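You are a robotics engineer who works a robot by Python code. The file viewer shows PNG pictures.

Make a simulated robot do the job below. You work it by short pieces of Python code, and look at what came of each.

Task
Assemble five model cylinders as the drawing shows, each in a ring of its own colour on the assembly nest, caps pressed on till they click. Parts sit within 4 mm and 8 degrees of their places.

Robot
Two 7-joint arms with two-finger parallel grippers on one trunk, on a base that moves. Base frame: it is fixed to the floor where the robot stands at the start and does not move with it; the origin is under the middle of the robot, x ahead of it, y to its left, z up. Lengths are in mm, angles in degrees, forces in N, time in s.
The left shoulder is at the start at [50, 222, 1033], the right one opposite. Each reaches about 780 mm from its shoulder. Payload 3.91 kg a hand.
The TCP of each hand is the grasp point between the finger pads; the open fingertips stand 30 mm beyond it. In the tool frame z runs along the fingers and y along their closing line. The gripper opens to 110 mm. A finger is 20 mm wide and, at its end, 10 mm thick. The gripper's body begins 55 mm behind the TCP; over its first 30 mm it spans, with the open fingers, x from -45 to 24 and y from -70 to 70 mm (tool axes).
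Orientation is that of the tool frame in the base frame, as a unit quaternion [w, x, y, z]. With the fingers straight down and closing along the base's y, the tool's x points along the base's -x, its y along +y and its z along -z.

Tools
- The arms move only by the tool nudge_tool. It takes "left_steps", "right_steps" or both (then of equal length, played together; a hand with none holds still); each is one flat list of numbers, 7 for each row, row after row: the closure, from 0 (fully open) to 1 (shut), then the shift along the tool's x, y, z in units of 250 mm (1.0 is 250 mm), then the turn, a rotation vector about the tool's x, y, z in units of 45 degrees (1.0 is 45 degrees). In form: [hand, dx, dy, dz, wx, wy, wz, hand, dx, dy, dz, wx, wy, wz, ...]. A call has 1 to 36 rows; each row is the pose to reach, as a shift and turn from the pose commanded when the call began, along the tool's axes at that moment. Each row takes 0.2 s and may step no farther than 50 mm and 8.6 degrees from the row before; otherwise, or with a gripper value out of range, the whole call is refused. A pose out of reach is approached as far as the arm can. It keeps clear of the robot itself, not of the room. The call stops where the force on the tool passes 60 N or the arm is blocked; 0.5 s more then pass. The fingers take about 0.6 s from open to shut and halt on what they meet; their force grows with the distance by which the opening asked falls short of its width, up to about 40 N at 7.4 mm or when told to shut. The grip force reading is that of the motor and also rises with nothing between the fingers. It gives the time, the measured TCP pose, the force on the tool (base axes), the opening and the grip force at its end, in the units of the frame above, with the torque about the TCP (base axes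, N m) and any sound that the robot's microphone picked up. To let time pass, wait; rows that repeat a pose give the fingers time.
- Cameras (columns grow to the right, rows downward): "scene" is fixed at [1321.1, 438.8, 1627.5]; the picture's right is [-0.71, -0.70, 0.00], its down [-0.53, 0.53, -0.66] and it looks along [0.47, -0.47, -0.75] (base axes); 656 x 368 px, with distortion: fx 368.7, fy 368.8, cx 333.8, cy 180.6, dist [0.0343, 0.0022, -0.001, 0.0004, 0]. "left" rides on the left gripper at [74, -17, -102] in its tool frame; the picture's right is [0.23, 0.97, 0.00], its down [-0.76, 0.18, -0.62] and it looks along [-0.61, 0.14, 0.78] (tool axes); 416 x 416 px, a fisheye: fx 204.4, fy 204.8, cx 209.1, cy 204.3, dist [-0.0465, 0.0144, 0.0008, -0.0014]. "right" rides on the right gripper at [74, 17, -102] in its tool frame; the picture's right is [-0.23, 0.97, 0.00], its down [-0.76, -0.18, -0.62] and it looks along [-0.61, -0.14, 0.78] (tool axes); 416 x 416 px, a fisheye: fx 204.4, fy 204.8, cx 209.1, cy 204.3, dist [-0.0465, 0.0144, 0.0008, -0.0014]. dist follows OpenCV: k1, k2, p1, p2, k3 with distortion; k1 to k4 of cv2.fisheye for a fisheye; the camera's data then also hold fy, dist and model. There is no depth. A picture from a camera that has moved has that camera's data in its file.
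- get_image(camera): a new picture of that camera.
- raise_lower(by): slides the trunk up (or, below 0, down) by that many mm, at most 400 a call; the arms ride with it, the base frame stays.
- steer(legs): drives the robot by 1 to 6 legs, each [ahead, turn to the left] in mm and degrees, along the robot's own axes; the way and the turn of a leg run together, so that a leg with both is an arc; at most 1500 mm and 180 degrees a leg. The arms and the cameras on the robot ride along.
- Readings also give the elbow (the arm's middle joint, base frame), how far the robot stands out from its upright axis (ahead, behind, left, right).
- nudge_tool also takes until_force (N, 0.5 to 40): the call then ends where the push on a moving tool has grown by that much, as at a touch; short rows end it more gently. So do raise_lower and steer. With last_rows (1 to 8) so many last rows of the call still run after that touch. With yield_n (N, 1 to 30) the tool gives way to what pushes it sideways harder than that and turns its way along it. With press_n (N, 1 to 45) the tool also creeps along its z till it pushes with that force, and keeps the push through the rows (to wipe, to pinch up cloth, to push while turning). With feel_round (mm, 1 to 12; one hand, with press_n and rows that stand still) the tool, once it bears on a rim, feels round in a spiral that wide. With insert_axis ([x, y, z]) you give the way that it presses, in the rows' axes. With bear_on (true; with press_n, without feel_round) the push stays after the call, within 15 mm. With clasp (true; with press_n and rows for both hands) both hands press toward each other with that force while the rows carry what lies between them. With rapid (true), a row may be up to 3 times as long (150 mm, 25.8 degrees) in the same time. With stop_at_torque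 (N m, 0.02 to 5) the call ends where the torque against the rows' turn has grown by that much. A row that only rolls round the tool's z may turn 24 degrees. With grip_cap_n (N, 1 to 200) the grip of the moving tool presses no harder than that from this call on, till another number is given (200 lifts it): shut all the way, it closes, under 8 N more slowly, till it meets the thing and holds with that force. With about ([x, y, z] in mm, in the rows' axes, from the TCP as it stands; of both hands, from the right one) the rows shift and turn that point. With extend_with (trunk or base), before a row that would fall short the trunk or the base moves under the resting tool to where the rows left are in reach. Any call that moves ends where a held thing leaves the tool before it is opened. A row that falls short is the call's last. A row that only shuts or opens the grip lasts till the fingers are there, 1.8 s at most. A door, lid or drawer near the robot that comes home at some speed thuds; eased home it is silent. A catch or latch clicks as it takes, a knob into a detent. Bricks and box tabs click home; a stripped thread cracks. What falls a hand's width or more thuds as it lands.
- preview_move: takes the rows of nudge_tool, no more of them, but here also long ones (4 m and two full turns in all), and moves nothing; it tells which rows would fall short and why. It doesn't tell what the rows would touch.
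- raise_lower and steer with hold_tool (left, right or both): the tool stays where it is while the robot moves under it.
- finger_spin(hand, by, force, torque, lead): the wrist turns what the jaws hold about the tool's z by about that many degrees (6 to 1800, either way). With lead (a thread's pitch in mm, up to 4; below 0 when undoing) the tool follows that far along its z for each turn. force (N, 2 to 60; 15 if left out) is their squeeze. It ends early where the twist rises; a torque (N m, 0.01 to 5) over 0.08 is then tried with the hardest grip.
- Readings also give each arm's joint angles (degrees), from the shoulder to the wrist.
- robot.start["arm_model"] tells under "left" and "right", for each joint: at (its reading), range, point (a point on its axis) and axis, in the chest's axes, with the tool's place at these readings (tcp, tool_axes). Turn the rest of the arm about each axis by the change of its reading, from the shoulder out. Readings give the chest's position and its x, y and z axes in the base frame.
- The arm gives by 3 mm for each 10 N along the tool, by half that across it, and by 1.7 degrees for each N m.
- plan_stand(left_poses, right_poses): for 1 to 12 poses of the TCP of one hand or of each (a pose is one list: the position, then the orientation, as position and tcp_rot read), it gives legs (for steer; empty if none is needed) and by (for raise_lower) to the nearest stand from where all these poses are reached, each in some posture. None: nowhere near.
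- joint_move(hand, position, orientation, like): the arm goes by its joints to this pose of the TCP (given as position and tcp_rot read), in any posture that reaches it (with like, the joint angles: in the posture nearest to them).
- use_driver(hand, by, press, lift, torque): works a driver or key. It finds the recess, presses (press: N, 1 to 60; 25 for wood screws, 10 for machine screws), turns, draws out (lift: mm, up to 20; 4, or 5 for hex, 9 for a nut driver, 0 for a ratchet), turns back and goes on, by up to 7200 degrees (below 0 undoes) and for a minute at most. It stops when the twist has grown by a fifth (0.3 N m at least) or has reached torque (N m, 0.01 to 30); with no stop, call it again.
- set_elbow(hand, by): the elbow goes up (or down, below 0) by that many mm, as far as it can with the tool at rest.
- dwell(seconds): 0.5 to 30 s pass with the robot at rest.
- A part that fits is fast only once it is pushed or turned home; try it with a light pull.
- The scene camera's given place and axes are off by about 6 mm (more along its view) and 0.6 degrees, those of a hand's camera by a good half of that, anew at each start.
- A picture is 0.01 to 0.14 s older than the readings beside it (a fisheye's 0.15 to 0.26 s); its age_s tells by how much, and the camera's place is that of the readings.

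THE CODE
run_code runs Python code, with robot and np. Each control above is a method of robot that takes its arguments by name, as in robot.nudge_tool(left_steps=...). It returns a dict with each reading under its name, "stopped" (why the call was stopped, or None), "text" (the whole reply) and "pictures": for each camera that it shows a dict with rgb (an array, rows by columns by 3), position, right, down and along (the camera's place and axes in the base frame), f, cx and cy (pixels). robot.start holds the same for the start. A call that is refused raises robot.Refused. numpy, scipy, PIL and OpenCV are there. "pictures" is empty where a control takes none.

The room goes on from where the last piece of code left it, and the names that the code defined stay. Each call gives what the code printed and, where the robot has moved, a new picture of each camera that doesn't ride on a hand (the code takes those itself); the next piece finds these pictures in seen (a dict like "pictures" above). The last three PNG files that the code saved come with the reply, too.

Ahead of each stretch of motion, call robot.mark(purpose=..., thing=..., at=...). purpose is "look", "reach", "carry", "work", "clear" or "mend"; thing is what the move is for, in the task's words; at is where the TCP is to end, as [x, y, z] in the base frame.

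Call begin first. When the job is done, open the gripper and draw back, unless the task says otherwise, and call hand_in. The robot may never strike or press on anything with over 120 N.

Request:
begin()

```text
The code runs in /workdir/runs/start0.
time: 0.0
left_position: [370.4, 159.3, 1000.9]
left_tcp_rot: [0.0, 0.0, 1.0, 0.001]
left_contact_force: [-0.2, 0.2, -0.8]
left_torque: [0.0, 0.0, -0.01]
left_grip_width: 110.0
left_finger_force: 0.0
left_joint angles: [109.5, 44.1, -82.0, 111.5, -68.5, 104.4, -108.9]
left_elbow: [260.3, 415.4, 1114.0]
right_position: [301.7, -161.4, 1102.1]
right_tcp_rot: [0.0, 0.001, 1.0, 0.0]
right_contact_force: [0.5, 0.0, 0.5]
right_torque: [0.02, 0.03, 0.0]
right_grip_width: 109.8
right_finger_force: 0.0
right_joint angles: [121.0, 42.9, -71.9, 110.9, -51.3, 115.2, -99.2]
right_elbow: [245.5, -415.7, 1155.6]
trunk travel left (down, up): [-275.0, 207.0]
robot x, y, heading: [-3.0, 0.0, -0.2]
stands out: [416.0, 293.0, 477.0, 477.0]
chest position: [0.5, 1.2, 1033.3]
chest axes: [[1.0, 0.0, 0.0], [0.0, 1.0, 0.0], [0.0, 0.0, 1.0]]
at 0 s; pictures: scene
```

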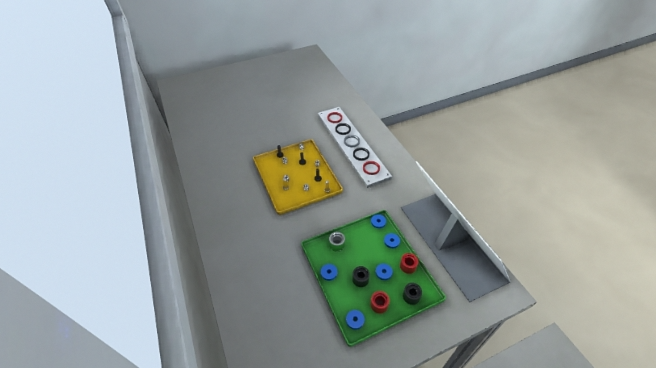

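```python
import json
from PIL import Image
for k,v in robot.start.items():
    if k=='pictures':
        for c,p in v.items():
            print(c,{kk:(vv if kk!='rgb' else vv.shape) for kk,vv in p.items()})
    else: print(k,':',v)
print([m for m in dir(robot) if not m.startswith('_')])
im=robot.start['pictures']['scene']['rgb']
Image.fromarray(im).crop((230,90,540,360)).resize((1240,1080),Image.LANCZOS).save('a.png')
```

```text
stopped : None
text : time: 0.0
left_position: [370.4, 159.3, 1000.9]
left_tcp_rot: [0.0, 0.0, 1.0, 0.001]
left_contact_force: [-0.2, 0.2, -0.8]
left_torque: [0.0, 0.0, -0.01]
left_grip_width: 110.0
left_finger_force: 0.0
left_joint angles: [109.5, 44.1, -82.0, 111.5, -68.5, 104.4, -108.9]
left_elbow: [260.3, 415.4, 1114.0]
right_position: [301.7, -161.4, 1102.1]
right_tcp_rot: [0.0, 0.001, 1.0, 0.0]
right_contact_force: [0.5, 0.0, 0.5]
right_torque: [0.02, 0.03, 0.0]
right_grip_width: 109.8
right_finger_force: 0.0
right_joint angles: [121.0, 42.9, -71.9, 110.9, -51.3, 115.2, -99.2]
right_elbow: [245.5, -415.7, 1155.6]
trunk travel left (down, up): [-275.0, 207.0]
robot x, y, heading: [-3.0, 0.0, -0.2]
stands out: [416.0, 293.0, 477.0, 477.0]
chest position: [0.5, 1.2, 1033.3]
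chest axes: [[1.0, 0.0, 0.0], [0.0, 1.0, 0.0], [0.0, 0.0, 1.0]]
time : 0.0
left_position : [370.4, 159.3, 1000.9]
left_tcp_rot : [0.0, 0.0, 1.0, 0.001]
left_contact_force : [-0.2, 0.2, -0.8]
left_torque : [0.0, 0.0, -0.01]
left_grip_width : 110.0
left_finger_force : 0.0
left_joint angles : [109.5, 44.1, -82.0, 111.5, -68.5, 104.4, -108.9]
left_elbow : [260.3, 415.4, 1114.0]
right_position : [301.7, -161.4, 1102.1]
right_tcp_rot : [0.0, 0.001, 1.0, 0.0]
right_contact_force : [0.5, 0.0, 0.5]
right_torque : [0.02, 0.03, 0.0]
right_grip_width : 109.8
right_finger_force : 0.0
right_joint angles : [121.0, 42.9, -71.9, 110.9, -51.3, 115.2, -99.2]
right_elbow : [245.5, -415.7, 1155.6]
trunk travel left (down, up) : [-275.0, 207.0]
robot x, y, heading : [-3.0, 0.0, -0.2]
stands out : [416.0, 293.0, 477.0, 477.0]
chest position : [0.5, 1.2, 1033.3]
chest axes : [[1.0, 0.0, 0.0], [0.0, 1.0, 0.0], [0.0, 0.0, 1.0]]
scene {'position': array([1321.1,  438.8, 1627.5]), 'right': array([-0.7109, -0.7033,  0.    ]), 'down': array([-0.526 ,  0.5316, -0.6639]), 'along': array([ 0.4669, -0.4719, -0.7478]), 'f': 368.7, 'cx': 333.8, 'cy': 180.6, 'fy': 368.8, 'dist': array([ 0.0343,  0.0022, -0.001 ,  0.0004,  0.    ]), 'model': 'radial', 'age_s': 0.121, 'rgb': (368, 656, 3)}
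right {'position': array([ 229.1, -142.6, 1203.6]), 'right': array([ 2.286e-01,  9.736e-01, -8.000e-04]), 'down': array([ 0.761 , -0.1782,  0.6237]), 'along': array([ 0.6071, -0.1431, -0.7816]), 'f': 204.4, 'cx': 209.1, 'cy': 204.3, 'fy': 204.8, 'dist': array([-0.0465,  0.0144,  0.0008, -0.0014]), 'model': 'fisheye', 'age_s': 0.233, 'rgb': (416, 416, 3)}
left {'position': array([ 297.9,  140.7, 1101.7]), 'right': array([-2.282e-01,  9.736e-01,  2.000e-04]), 'down': array([0.7613, 0.1784, 0.6234]), 'along': array([ 0.6069,  0.1424, -0.782 ]), 'f': 204.4, 'cx': 209.1, 'cy': 204.3, 'fy': 204.8, 'dist': array([-0.0465,  0.0144,  0.0008, -0.0014]), 'model': 'fisheye', 'age_s': 0.194, 'rgb': (416, 416, 3)}
arm_model : {'left': {'at': [109.51, 44.15, -81.99, 111.47, -68.51, 104.37, -108.86], 'range': [[-66.0, 170.0], [-23.0, 147.0], [-147.0, 147.0], [2.0, 144.0], [-164.0, 164.0], [-115.0, 115.0], [-172.0, 172.0]], 'point': [[50.0, 157.8, 0.0], [50.0, 222.2, 0.0], [110.4, 284.4, 21.4], [263.4, 415.3, 78.5], [309.3, 338.6, 108.6], [370.9, 159.2, 157.3], [370.9, 159.2, 102.3]], 'axis': [[0.0, -1.0, 0.0], [-0.3339, 0.0, 0.9426], [-0.6764, -0.6965, -0.2396], [0.4221, -0.0999, -0.901], [-0.3142, 0.9162, -0.2488], [0.9459, 0.3245, 0.0006], [-0.0007, 0.0004, 1.0]], 'slides': [False, False, False, False, False, False, False], 'tcp': [371.0, 159.1, -32.7], 'tool_axes': [[-1.0, -0.0013, -0.0007], [-0.0013, 1.0, -0.0004], [0.0007, -0.0004, -1.0]]}, 'right': {'at': [121.0, 42.86, -71.89, 110.88, -51.28, 115.16, -99.18], 'range': [[-66.0, 170.0], [-23.0, 147.0], [-147.0, 147.0], [2.0, 144.0], [-164.0, 164.0], [-115.0, 115.0], [-172.0, 172.0]], 'point': [[50.0, -157.8, 0.0], [50.0, -222.2, 0.0], [106.1, -283.0, 33.7], [244.9, -410.7, 124.4], [272.7, -336.1, 174.9], [300.9, -161.1, 258.2], [301.0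, -161.1, 203.2]], 'axis': [[0.0, -1.0, 0.0], [0.5151, 0.0, -0.8571], [0.6283, -0.6802, 0.3776], [-0.6708, -0.2278, 0.7058], [0.1442, 0.8934, 0.4254], [-0.9872, 0.1595, -0.0005], [0.0005, 0.0002, -1.0]], 'slides': [False, False, False, False, False, False, False], 'tcp': [301.0, -161.1, 68.2], 'tool_axes': [[-1.0, 0.0, -0.0005], [0.0, 1.0, 0.0002], [0.0005, 0.0002, -1.0]]}}
['Refused', 'start']
at 0 s; pictures: a.png
```

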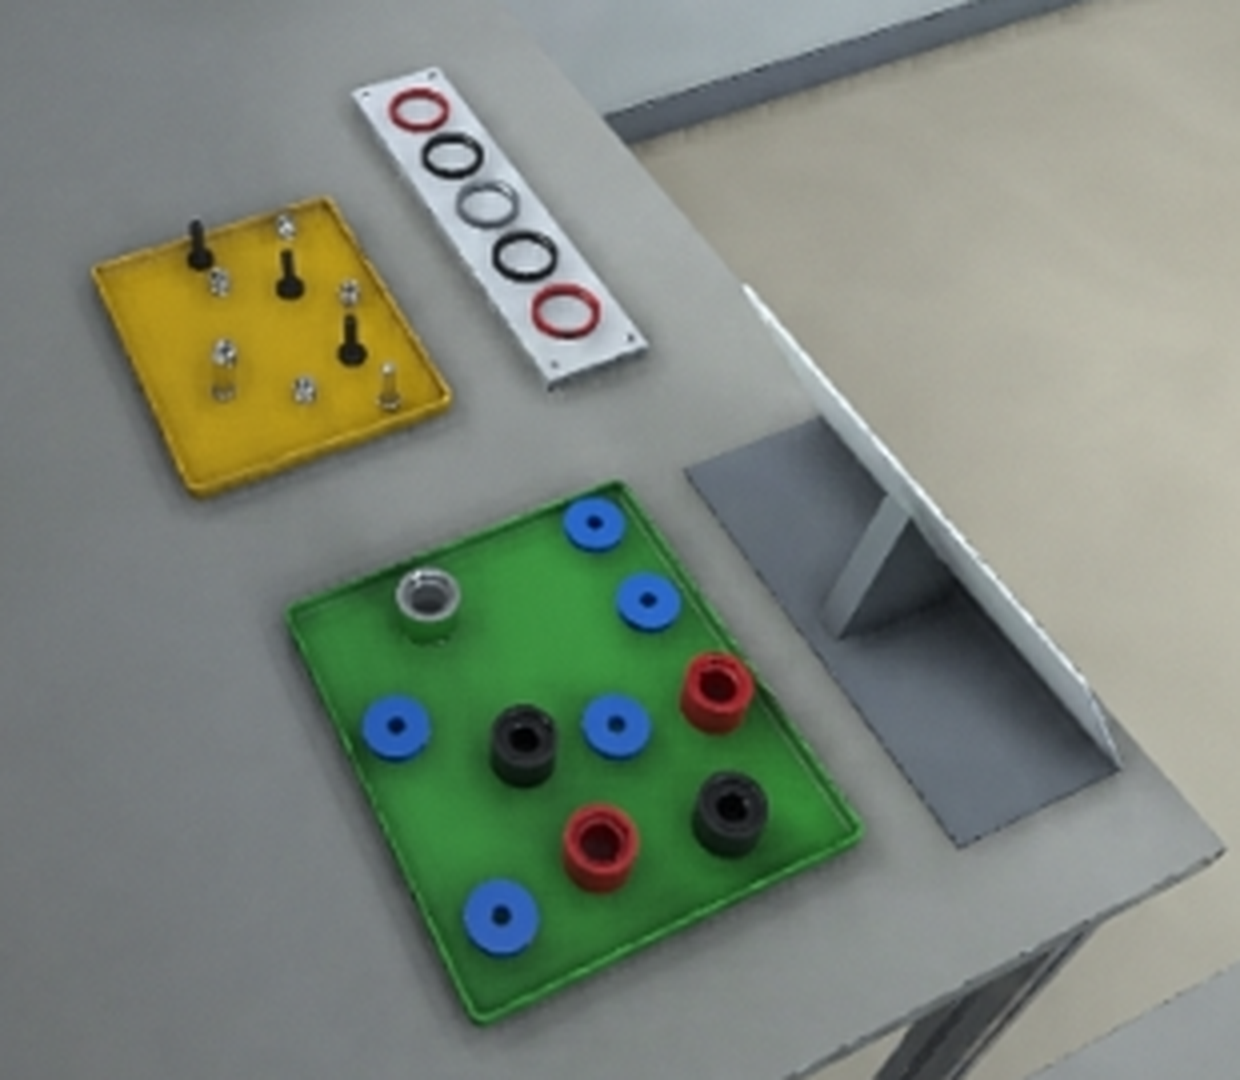

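```python
L=robot.get_image(camera='left'); R=robot.get_image(camera='right')
print(L.keys(), L['text'])
a=L['pictures']['left']['rgb']; b=R['pictures']['right']['rgb']
Image.fromarray(np.hstack([a,b])).resize((1664,832),Image.LANCZOS).save('a.png')
```

```text
dict_keys(['stopped', 'text', 'taken', 'pictures']) taken
at 0 s; pictures: a.png
```

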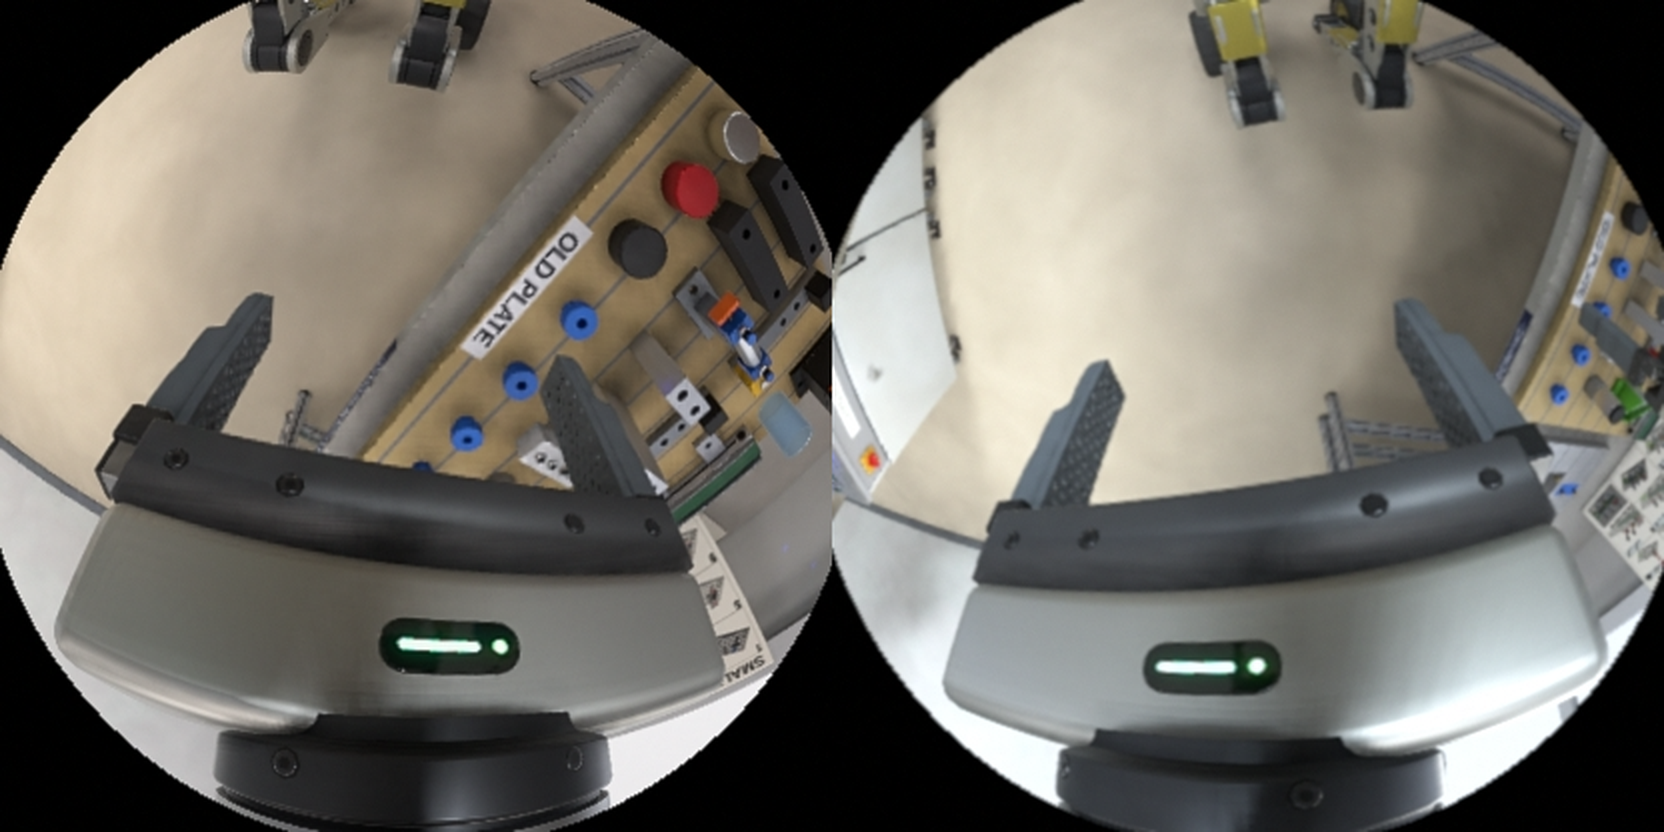

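```python
import cv2
from scipy.spatial.transform import Rotation as Rot
def camR(p): return np.array([p['right'],p['down'],p['along']],float)  # rows
def proj(p,P):
    P=np.atleast_2d(np.array(P,float)); c=(P-p['position'])@camR(p).T
    if p['model']=='fisheye':
        r=np.hypot(c[:,0],c[:,1]); th=np.arctan2(r,c[:,2]); k=p['dist']
        td=th*(1+k[0]*th**2+k[1]*th**4+k[2]*th**6+k[3]*th**8)
        s=td/np.maximum(r,1e-9); x=c[:,0]*s; y=c[:,1]*s
        bad=th>1.5
    else:
        x=c[:,0]/c[:,2]; y=c[:,1]/c[:,2]; k1,k2,p1,p2,k3=p['dist']; r2=x*x+y*y
        d=1+k1*r2+k2*r2**2+k3*r2**3
        x,y=x*d+2*p1*x*y+p2*(r2+2*x*x), y*d+p1*(r2+2*y*y)+2*p2*x*y
        bad=c[:,2]<=0
    uv=np.stack([p['f']*x+p['cx'],p['fy']*y+p['cy']],1); uv[bad]=-1e4
    return uv
def ray(p,uv):
    uv=np.atleast_2d(np.array(uv,float)); K=np.array([[p['f'],0,p['cx']],[0,p['fy'],p['cy']],[0,0,1]])
    if p['model']=='fisheye':
        x=(uv[:,0]-p['cx'])/p['f']; y=(uv[:,1]-p['cy'])/p['fy']; td=np.hypot(x,y); th=td.copy(); k=p['dist']
        for i in range(20):
            th=th-(th*(1+k[0]*th**2+k[1]*th**4+k[2]*th**6+k[3]*th**8)-td)/(1+3*k[0]*th**2+5*k[1]*th**4+7*k[2]*th**6+9*k[3]*th**8)
        s=np.sin(th)/np.maximum(td,1e-9); c=np.stack([x*s,y*s,np.cos(th)],1)
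    else:
        n=cv2.undistortPoints(uv.reshape(-1,1,2),K,np.array(p['dist'])).reshape(-1,2); c=np.c_[n,np.ones(len(n))]
    d=c@camR(p); return d/np.linalg.norm(d,axis=1,keepdims=True)
def onz(p,uv,z):
    d=ray(p,uv); t=(z-p['position'][2])/d[:,2]; return p['position']+d*t[:,None]
def ortho(p,z,x0,x1,y0,y1,s,grid=100,img=None):
    # picture: up=+x, left=+y
    xs=np.arange(x1,x0,-s); ys=np.arange(y1,y0,-s); X,Y=np.meshgrid(xs,ys,indexing='ij')
    uv=proj(p,np.c_[X.ravel(),Y.ravel(),np.full(X.size,z)]).astype(np.float32)
    o=cv2.remap(p['rgb'] if img is None else img,uv[:,0].reshape(X.shape),uv[:,1].reshape(X.shape),cv2.INTER_CUBIC)
    o=np.ascontiguousarray(o)
    if grid:
        for x in np.arange(np.ceil(x0/grid)*grid,x1,grid):
            r=int(round((x1-x)/s)); cv2.line(o,(0,r),(12,r),(255,0,255),1); cv2.putText(o,str(int(x)),(14,r+4),0,0.4,(255,0,255),1)
        for y in np.arange(np.ceil(y0/grid)*grid,y1,grid):
            c=int(round((y1-y)/s)); cv2.line(o,(c,0),(c,12),(255,0,255),1); cv2.putText(o,str(int(y)),(c-12,24),0,0.4,(255,0,255),1)
    return o
S0=robot.start['pictures']['scene']
for z in (700,750,800,850,900):
    print(z, onz(S0,[(535,302),(318,45),(157,80),(339,107),(391,177),(367,185),(318,112)],z)[:,:2].round().tolist())
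print('floor',onz(S0,[(382,122),(655,37),(555,323),(593,365),(485,367)],0).round())
Image.fromarray(ortho(S0,800,1000,2800,-1200,600,2,200)).save('a.png')
pl=L['pictures']['left']; pr=R['pictures']['right']
Image.fromarray(np.hstack([ortho(pl,0,-800,3000,-2000,2000,5,500),ortho(pr,0,-800,3000,-2000,2000,5,500)])).save('b.png')
Image.fromarray(np.hstack([ortho(pl,800,-300,1700,-800,1200,2.5,200),ortho(pr,800,-300,1700,-800,1200,2.5,200)])).save('c.png')
```

```text
700 [[1238.0, -213.0], [2587.0, -729.0], [2864.0, -20.0], [2167.0, -447.0], [1774.0, -294.0], [1808.0, -210.0], [2205.0, -364.0]]
750 [[1242.0, -178.0], [2519.0, -667.0], [2781.0, 5.0], [2122.0, -399.0], [1749.0, -255.0], [1782.0, -175.0], [2157.0, -321.0]]
800 [[1247.0, -143.0], [2451.0, -604.0], [2698.0, 29.0], [2076.0, -351.0], [1725.0, -215.0], [1755.0, -140.0], [2109.0, -277.0]]
850 [[1251.0, -108.0], [2383.0, -541.0], [2614.0, 54.0], [2031.0, -303.0], [1701.0, -176.0], [1729.0, -105.0], [2062.0, -234.0]]
900 [[1256.0, -73.0], [2314.0, -478.0], [2531.0, 79.0], [1985.0, -256.0], [1676.0, -136.0], [1703.0, -70.0], [2014.0, -191.0]]
floor [[ 2480. -1202.     0.]
 [ 1534. -3697.     0.]
 [ 1073.  -675.     0.]
 [  900.  -615.     0.]
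 [ 1196.  -302.     0.]]
at 0 s; pictures: a.png, b.png, c.png
```

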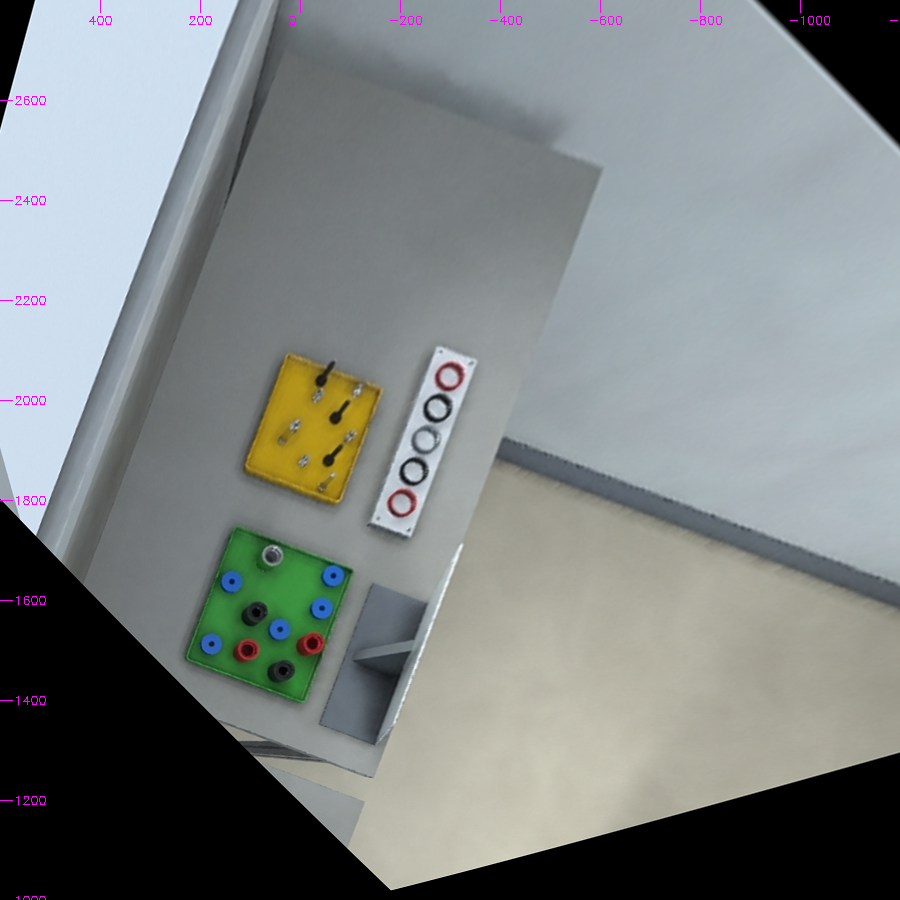

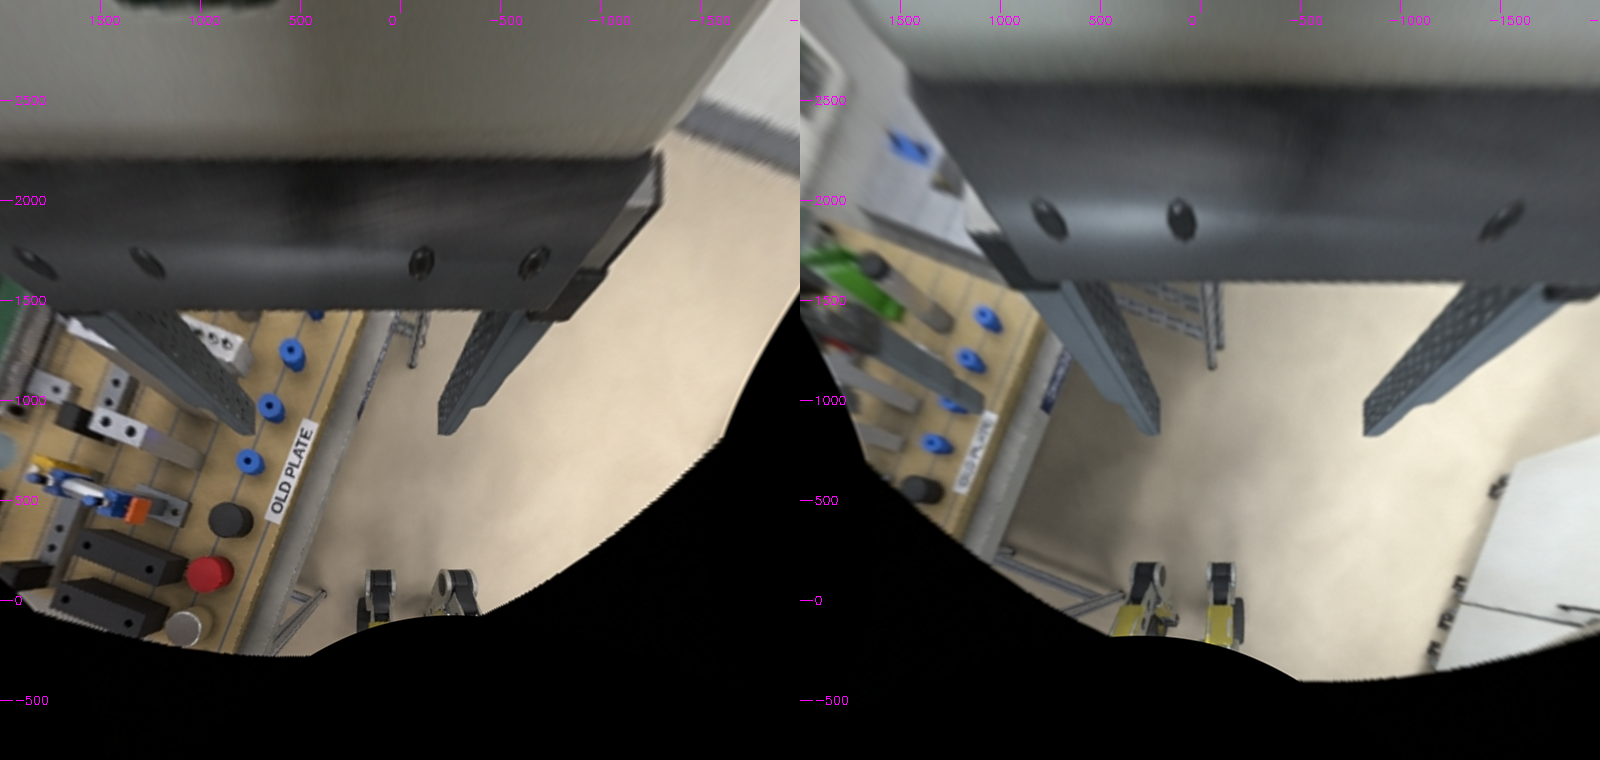

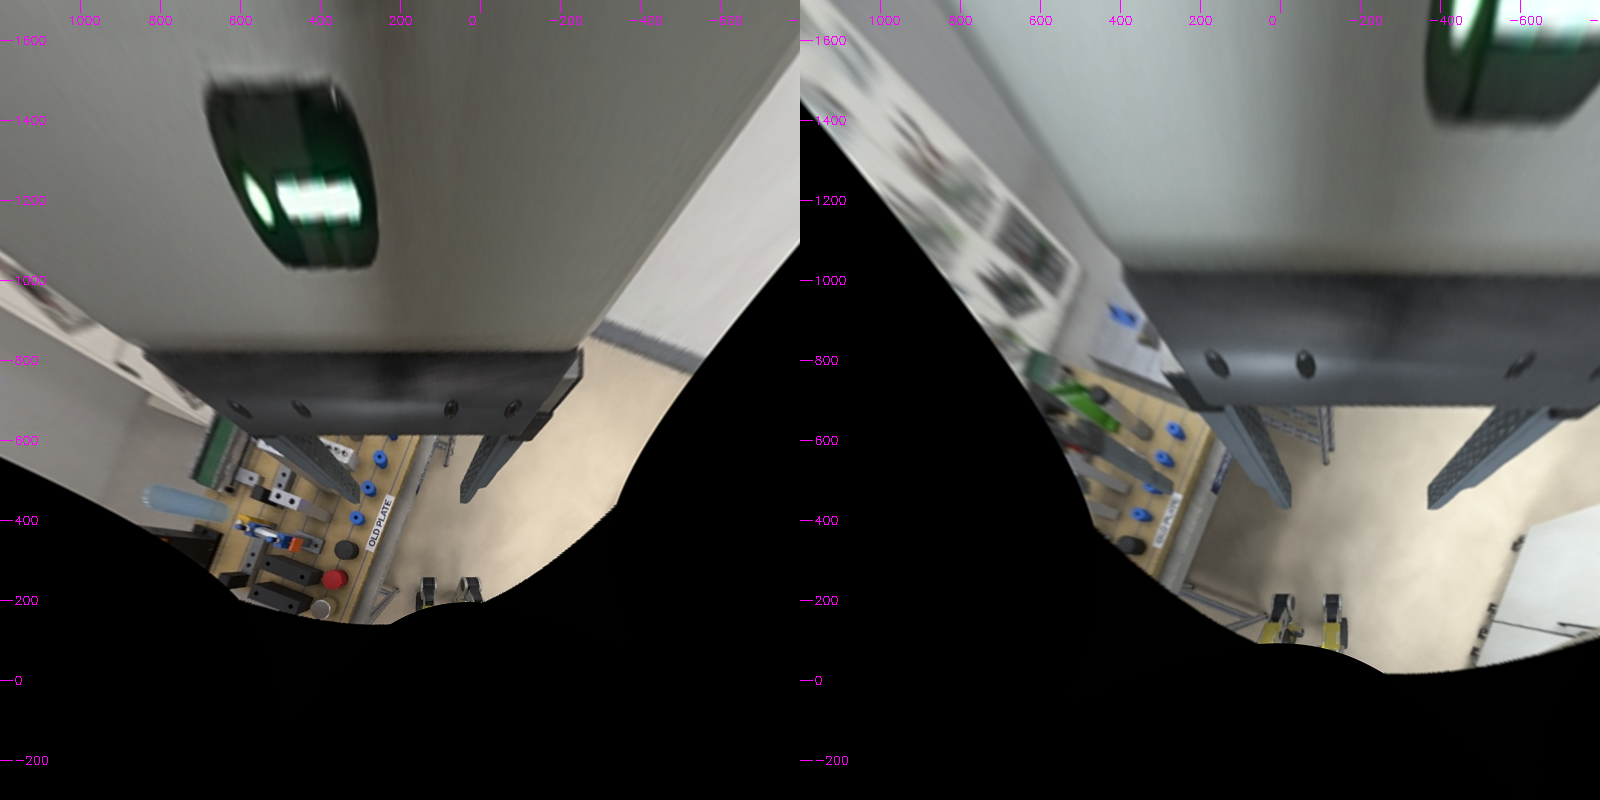

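```python
def tri(obs):
    A=np.zeros((3,3)); b=np.zeros(3)
    for p,uv in obs:
        d=ray(p,uv)[0]; M=np.eye(3)-np.outer(d,d); A+=M; b+=M@p['position']
    X=np.linalg.solve(A,b)
    return X,[np.round(proj(p,X)[0]-np.array(uv),1).tolist() for p,uv in obs]
def crop(p,x0,y0,x1,y1,k,step=10):
    im=p['rgb'] if isinstance(p,dict) else p
    o=np.array(Image.fromarray(im).crop((x0,y0,x1,y1)).resize(((x1-x0)*k,(y1-y0)*k),Image.BICUBIC))
    if step:
        for x in range(-(-x0//step)*step,x1,step):
            c=int((x-x0+0.5)*k); cv2.line(o,(c,0),(c,8),(255,0,255),1); cv2.putText(o,str(x),(c-10,20),0,0.35,(255,0,255),1)
        for y in range(-(-y0//step)*step,y1,step):
            r=int((y-y0+0.5)*k); cv2.line(o,(0,r),(8,r),(255,0,255),1); cv2.putText(o,str(y),(10,r+4),0,0.35,(255,0,255),1)
    return o
def save(a,n): Image.fromarray(a).save(n)
save(np.hstack([crop(pl,130,0,380,260,4,20),crop(pr,240,0,416,260,4,20)]),'a.png')
# average several scene pictures for a cleaner view
ims=[robot.get_image(camera='scene')['pictures']['scene']['rgb'].astype(float) for i in range(8)]
print(np.std(ims,axis=0).mean())
Sav=np.mean(ims,axis=0).round().astype(np.uint8)
save(crop(Sav,390,140,620,368,5),'b.png')
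save(crop(Sav,240,95,400,225,9),'c.png')
```

```text
0.6908636256769425
at 0 s; pictures: a.png, b.png, c.png
```

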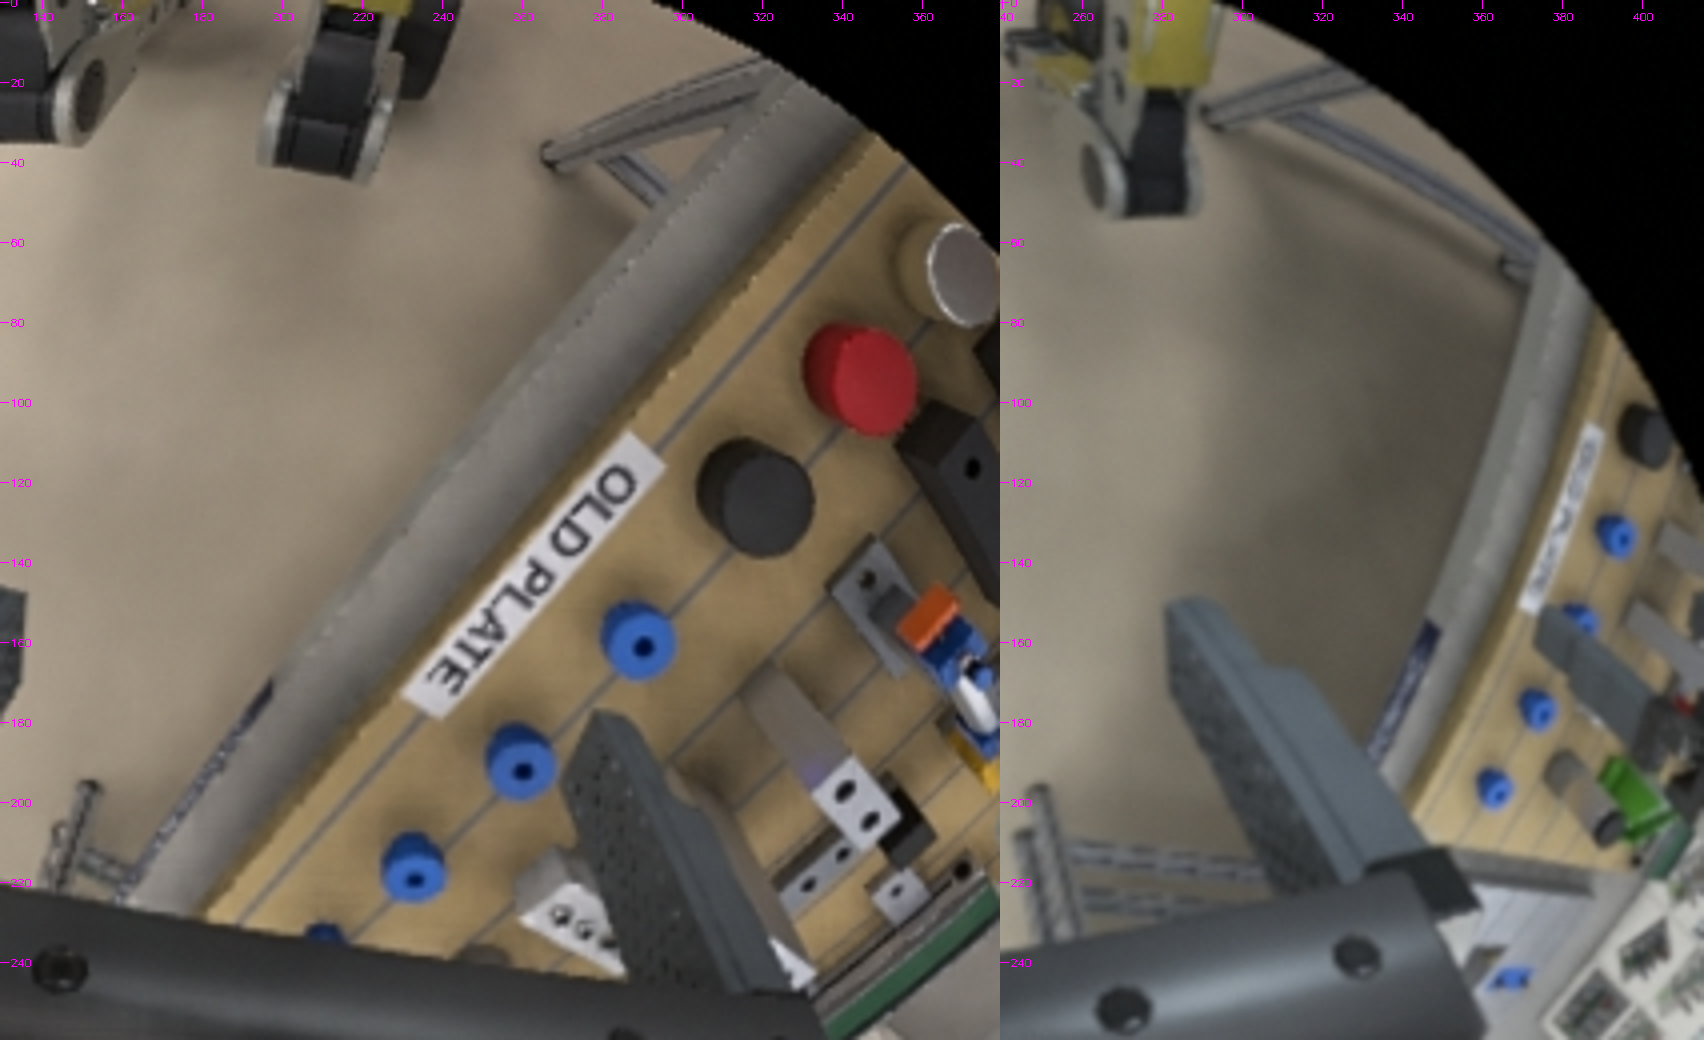

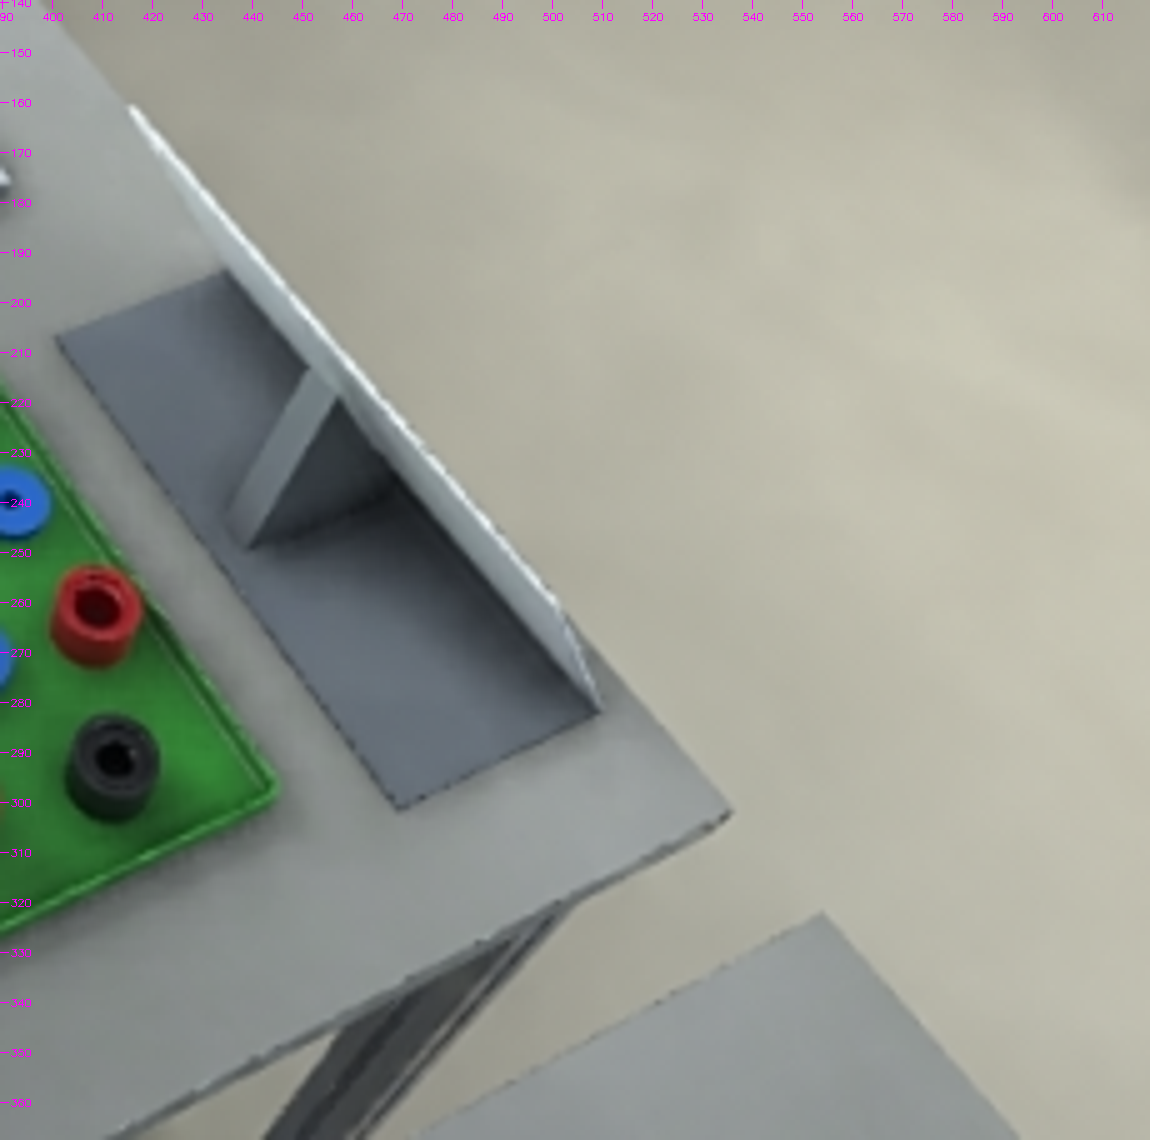

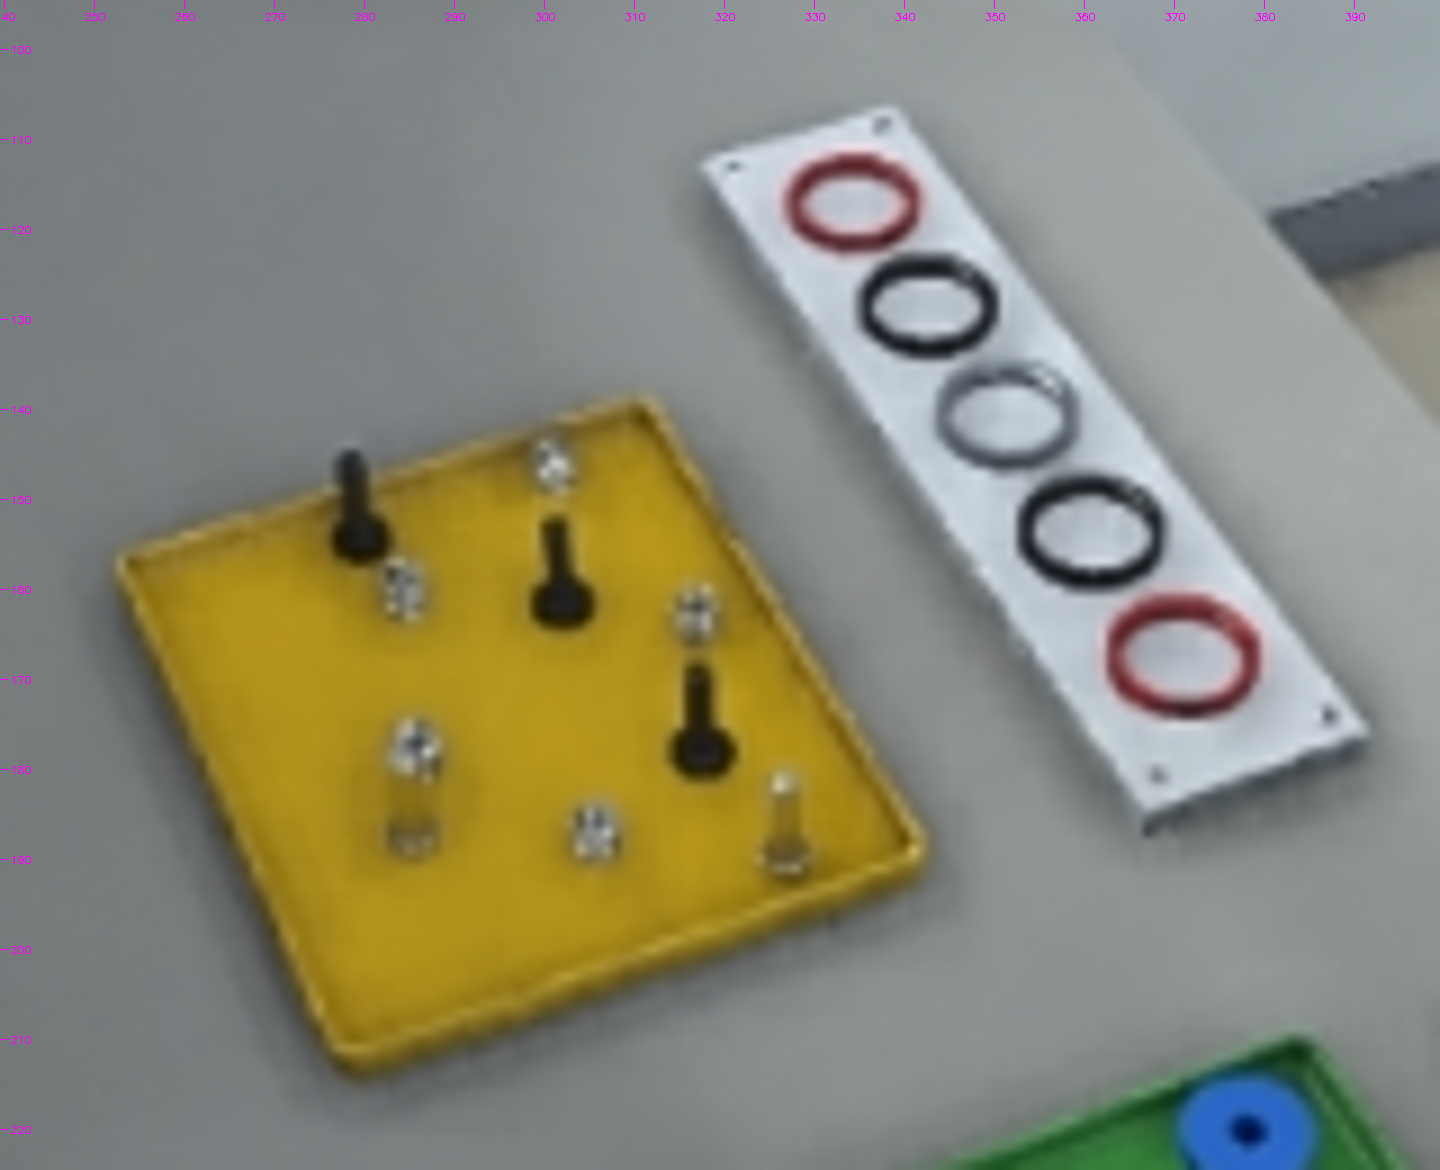

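```python
print(tri([(pl,(286.5,107)),(pr,(386,105.5))]))
print(tri([(pl,(229,172)),(pr,(369,151))]))
print(tri([(pl,(290,161)),(pr,(395,134))]))
print(tri([(pl,(233,219)),(pr,(375,178))]))
print('edge',tri([(pl,(198,170)),(pr,(349,157))]))
print('leg',tri([(pl,(266,38)),(pr,(292,28))]))
print('leg2',tri([(pl,(151,196)),(pr,(250,197))]))
e=onz(S0,[(536,302),(318,45)],800); d=e[1]-e[0]; ang=np.degrees(np.arctan2(d[1],d[0])); print(ang)
U=np.array([np.cos(np.radians(ang)),np.sin(np.radians(ang)),0]); V=np.array([-U[1],U[0],0])
def uv_(P): P=np.atleast_2d(P); return np.c_[P@U,P@V,P[:,2]].round(1)
for z in (740,760,780,800,820,840): print(z,uv_(onz(S0,[(536,302),(318,45),(157,80),(554,322),(509,282),(435,193.5)],z)).tolist())
print(uv_(onz(pl,[(266,38),(151,196)],0)),uv_(onz(pr,[(292,28),(250,197),(246,207),(366,66)],0)))
```

```text
(array([318.16858697, 247.37205495, 846.94031513]), [[-0.6, 0.8], [0.2, -0.5]])
(array([435.15876587, 202.19904021, 843.73243386]), [[-0.3, 1.1], [-0.0, -0.7]])
(array([383.98247166, 273.138833  , 865.83896498]), [[-0.2, 0.5], [0.0, -0.3]])
(array([507.61750649, 229.53679479, 860.12191527]), [[-0.1, 0.7], [-0.1, -0.4]])
edge (array([461.60936621, 159.696981  , 812.51721483]), [[-0.6, 2.0], [-0.1, -1.4]])
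leg (array([ 35.78199588, 371.07165788,  37.59974391]), [[0.8, -1.0], [-0.2, 1.1]])
leg2 (array([1127.3910735 ,  -54.73421067,   53.51633599]), [[0.1, -0.4], [0.1, 0.3]])
-20.83659623543304
740 [[1225.0, 266.2, 740.0], [2608.6, 266.2, 740.0], [2614.5, 994.7, 740.0], [1171.1, 264.6, 740.0], [1292.6, 288.9, 740.0], [1616.2, 289.2, 740.0]]
760 [[1221.7, 280.0, 760.0], [2574.1, 280.0, 760.0], [2579.9, 992.1, 760.0], [1169.0, 278.4, 760.0], [1287.8, 302.2, 760.0], [1604.1, 302.6, 760.0]]
780 [[1218.4, 293.9, 780.0], [2539.6, 293.9, 780.0], [2545.3, 989.6, 780.0], [1167.0, 292.3, 780.0], [1283.0, 315.5, 780.0], [1592.0, 315.9, 780.0]]
800 [[1215.1, 307.7, 800.0], [2505.2, 307.7, 800.0], [2510.7, 987.0, 800.0], [1164.9, 306.2, 800.0], [1278.2, 328.8, 800.0], [1579.9, 329.2, 800.0]]
820 [[1211.8, 321.5, 820.0], [2470.7, 321.5, 820.0], [2476.1, 984.4, 820.0], [1162.8, 320.0, 820.0], [1273.3, 342.1, 820.0], [1567.8, 342.5, 820.0]]
840 [[1208.5, 335.4, 840.0], [2436.2, 335.4, 840.0], [2441.5, 981.8, 840.0], [1160.7, 333.9, 840.0], [1268.5, 355.5, 840.0], [1555.7, 355.8, 840.0]]
[[-102.3  364.1    0. ]
 [1119.5  356.6    0. ]] [[-118.1  373.     0. ]
 [1107.7  367.1    0. ]
 [1205.4  360.3    0. ]
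 [-109.2  968.8    0. ]]
at 0 s; pictures: none, as the robot has not moved
```

```python
ZT=815
save(crop(Sav,295,200,455,355,8),'a.png')
px={'ring':[((334.2,116.5),12),((342.6,128),12),((351.5,140.3),12),((360.8,153.3),12),((371,167),12)],
'body':[((336.7,239),35),((360.5,274.5),35),((409,261),35),((379.6,300.5),35),((412.5,291.5),35)],
'cap':[((378.3,220),12),((391.5,239.7),12),((383.8,270.6),12),((328.7,271),12),((355,318.5),12)],
'pist':[((279.5,154),6),((302,161.3),6),((317.5,177.7),6),((326.8,189.5),6),((285.2,186.7),6)],
'spr':[((301,146),14),((284.3,160),14),((316.8,162.7),14),((305.6,186.8),14),((285.6,177.5),14)]}
rough={k:np.array([onz(S0,[a],ZT+h)[0] for a,h in v]) for k,v in px.items()}
for k,v in rough.items(): print(k,uv_(v).tolist())
for z in (950,980,1010,1040): print(z,uv_(onz(S0,[(416,161),(501,260)],z)).tolist())
print('knee',tri([(pl,(208,42)),(pr,(277,53))]))
AM=robot.start['arm_model']
def fk(h,q,full=False):
    m=AM[h]; R=np.eye(3); t=np.zeros(3); pts=[];axs=[]
    for i in range(7):
        p=R@np.array(m['point'][i])+t; a=R@np.array(m['axis'][i]); a/=np.linalg.norm(a)
        Ri=Rot.from_rotvec(a*np.radians(q[i]-m['at'][i])).as_matrix()
        R=Ri@R; t=Ri@(t-p)+p; pts.append(p); axs.append(a)
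    P=R@np.array(m['tcp'])+t; T=R@np.array(m['tool_axes']).T
    return (P,T,np.array(pts),np.array(axs)) if full else (P,T)
from scipy.optimize import least_squares
def ik(h,P,T,q0=None):
    m=AM[h]; rg=np.array(m['range']); q0=np.clip(np.array(m['at'] if q0 is None else q0),rg[:,0]+2.1,rg[:,1]-2.1)
    def f(q):
        p,t=fk(h,q); return np.r_[p-P,300*Rot.from_matrix(t@T.T).as_rotvec(),0.003*(q-q0)]
    r=least_squares(f,q0,bounds=(rg[:,0]+2,rg[:,1]-2),max_nfev=60); return r.x,np.linalg.norm(r.fun[:6])
p,t,pts,axs=fk('left',AM['left']['at'],True)
print(np.linalg.norm(pts[3]-pts[1]),np.linalg.norm(pts[5]-pts[3]))
q=list(AM['left']['at']); q[3]=2; print(np.linalg.norm(fk('left',q,True)[2][5]-pts[1]))
```

```text
ring [[1992.1, 462.8, 827.0], [1925.8, 462.4, 827.0], [1859.4, 462.3, 827.0], [1793.8, 462.4, 827.0], [1728.8, 461.5, 827.0]]
body [[1528.2, 667.5, 850.0], [1419.0, 657.8, 850.0], [1402.7, 537.8, 850.0], [1347.0, 648.1, 850.0], [1335.1, 571.6, 850.0]]
cap [[1549.5, 536.2, 827.0], [1482.2, 535.5, 827.0], [1415.2, 596.0, 827.0], [1468.5, 716.0, 827.0], [1341.7, 709.8, 827.0]]
pist [[1901.5, 691.8, 821.0], [1842.7, 639.5, 821.0], [1760.5, 622.5, 821.0], [1707.6, 615.8, 821.0], [1766.9, 720.7, 821.0]]
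spr [[1899.6, 620.2, 829.0], [1862.5, 688.9, 829.0], [1811.0, 603.3, 829.0], [1735.6, 669.5, 829.0], [1793.0, 709.4, 829.0]]
950 [[1599.7, 410.5, 950.0], [1286.2, 409.5, 950.0]]
980 [[1576.7, 431.3, 980.0], [1277.0, 430.3, 980.0]]
1010 [[1553.6, 452.1, 1010.0], [1267.8, 451.1, 1010.0]]
1040 [[1530.5, 472.9, 1040.0], [1258.6, 472.0, 1040.0]]
knee (array([204.02832749, 116.76653842, 429.59972227]), [[0.4, -0.7], [-0.1, 0.7]])
298.31094515622453 288.7090230664778
586.2635524390682
at 0 s; pictures: a.png
```

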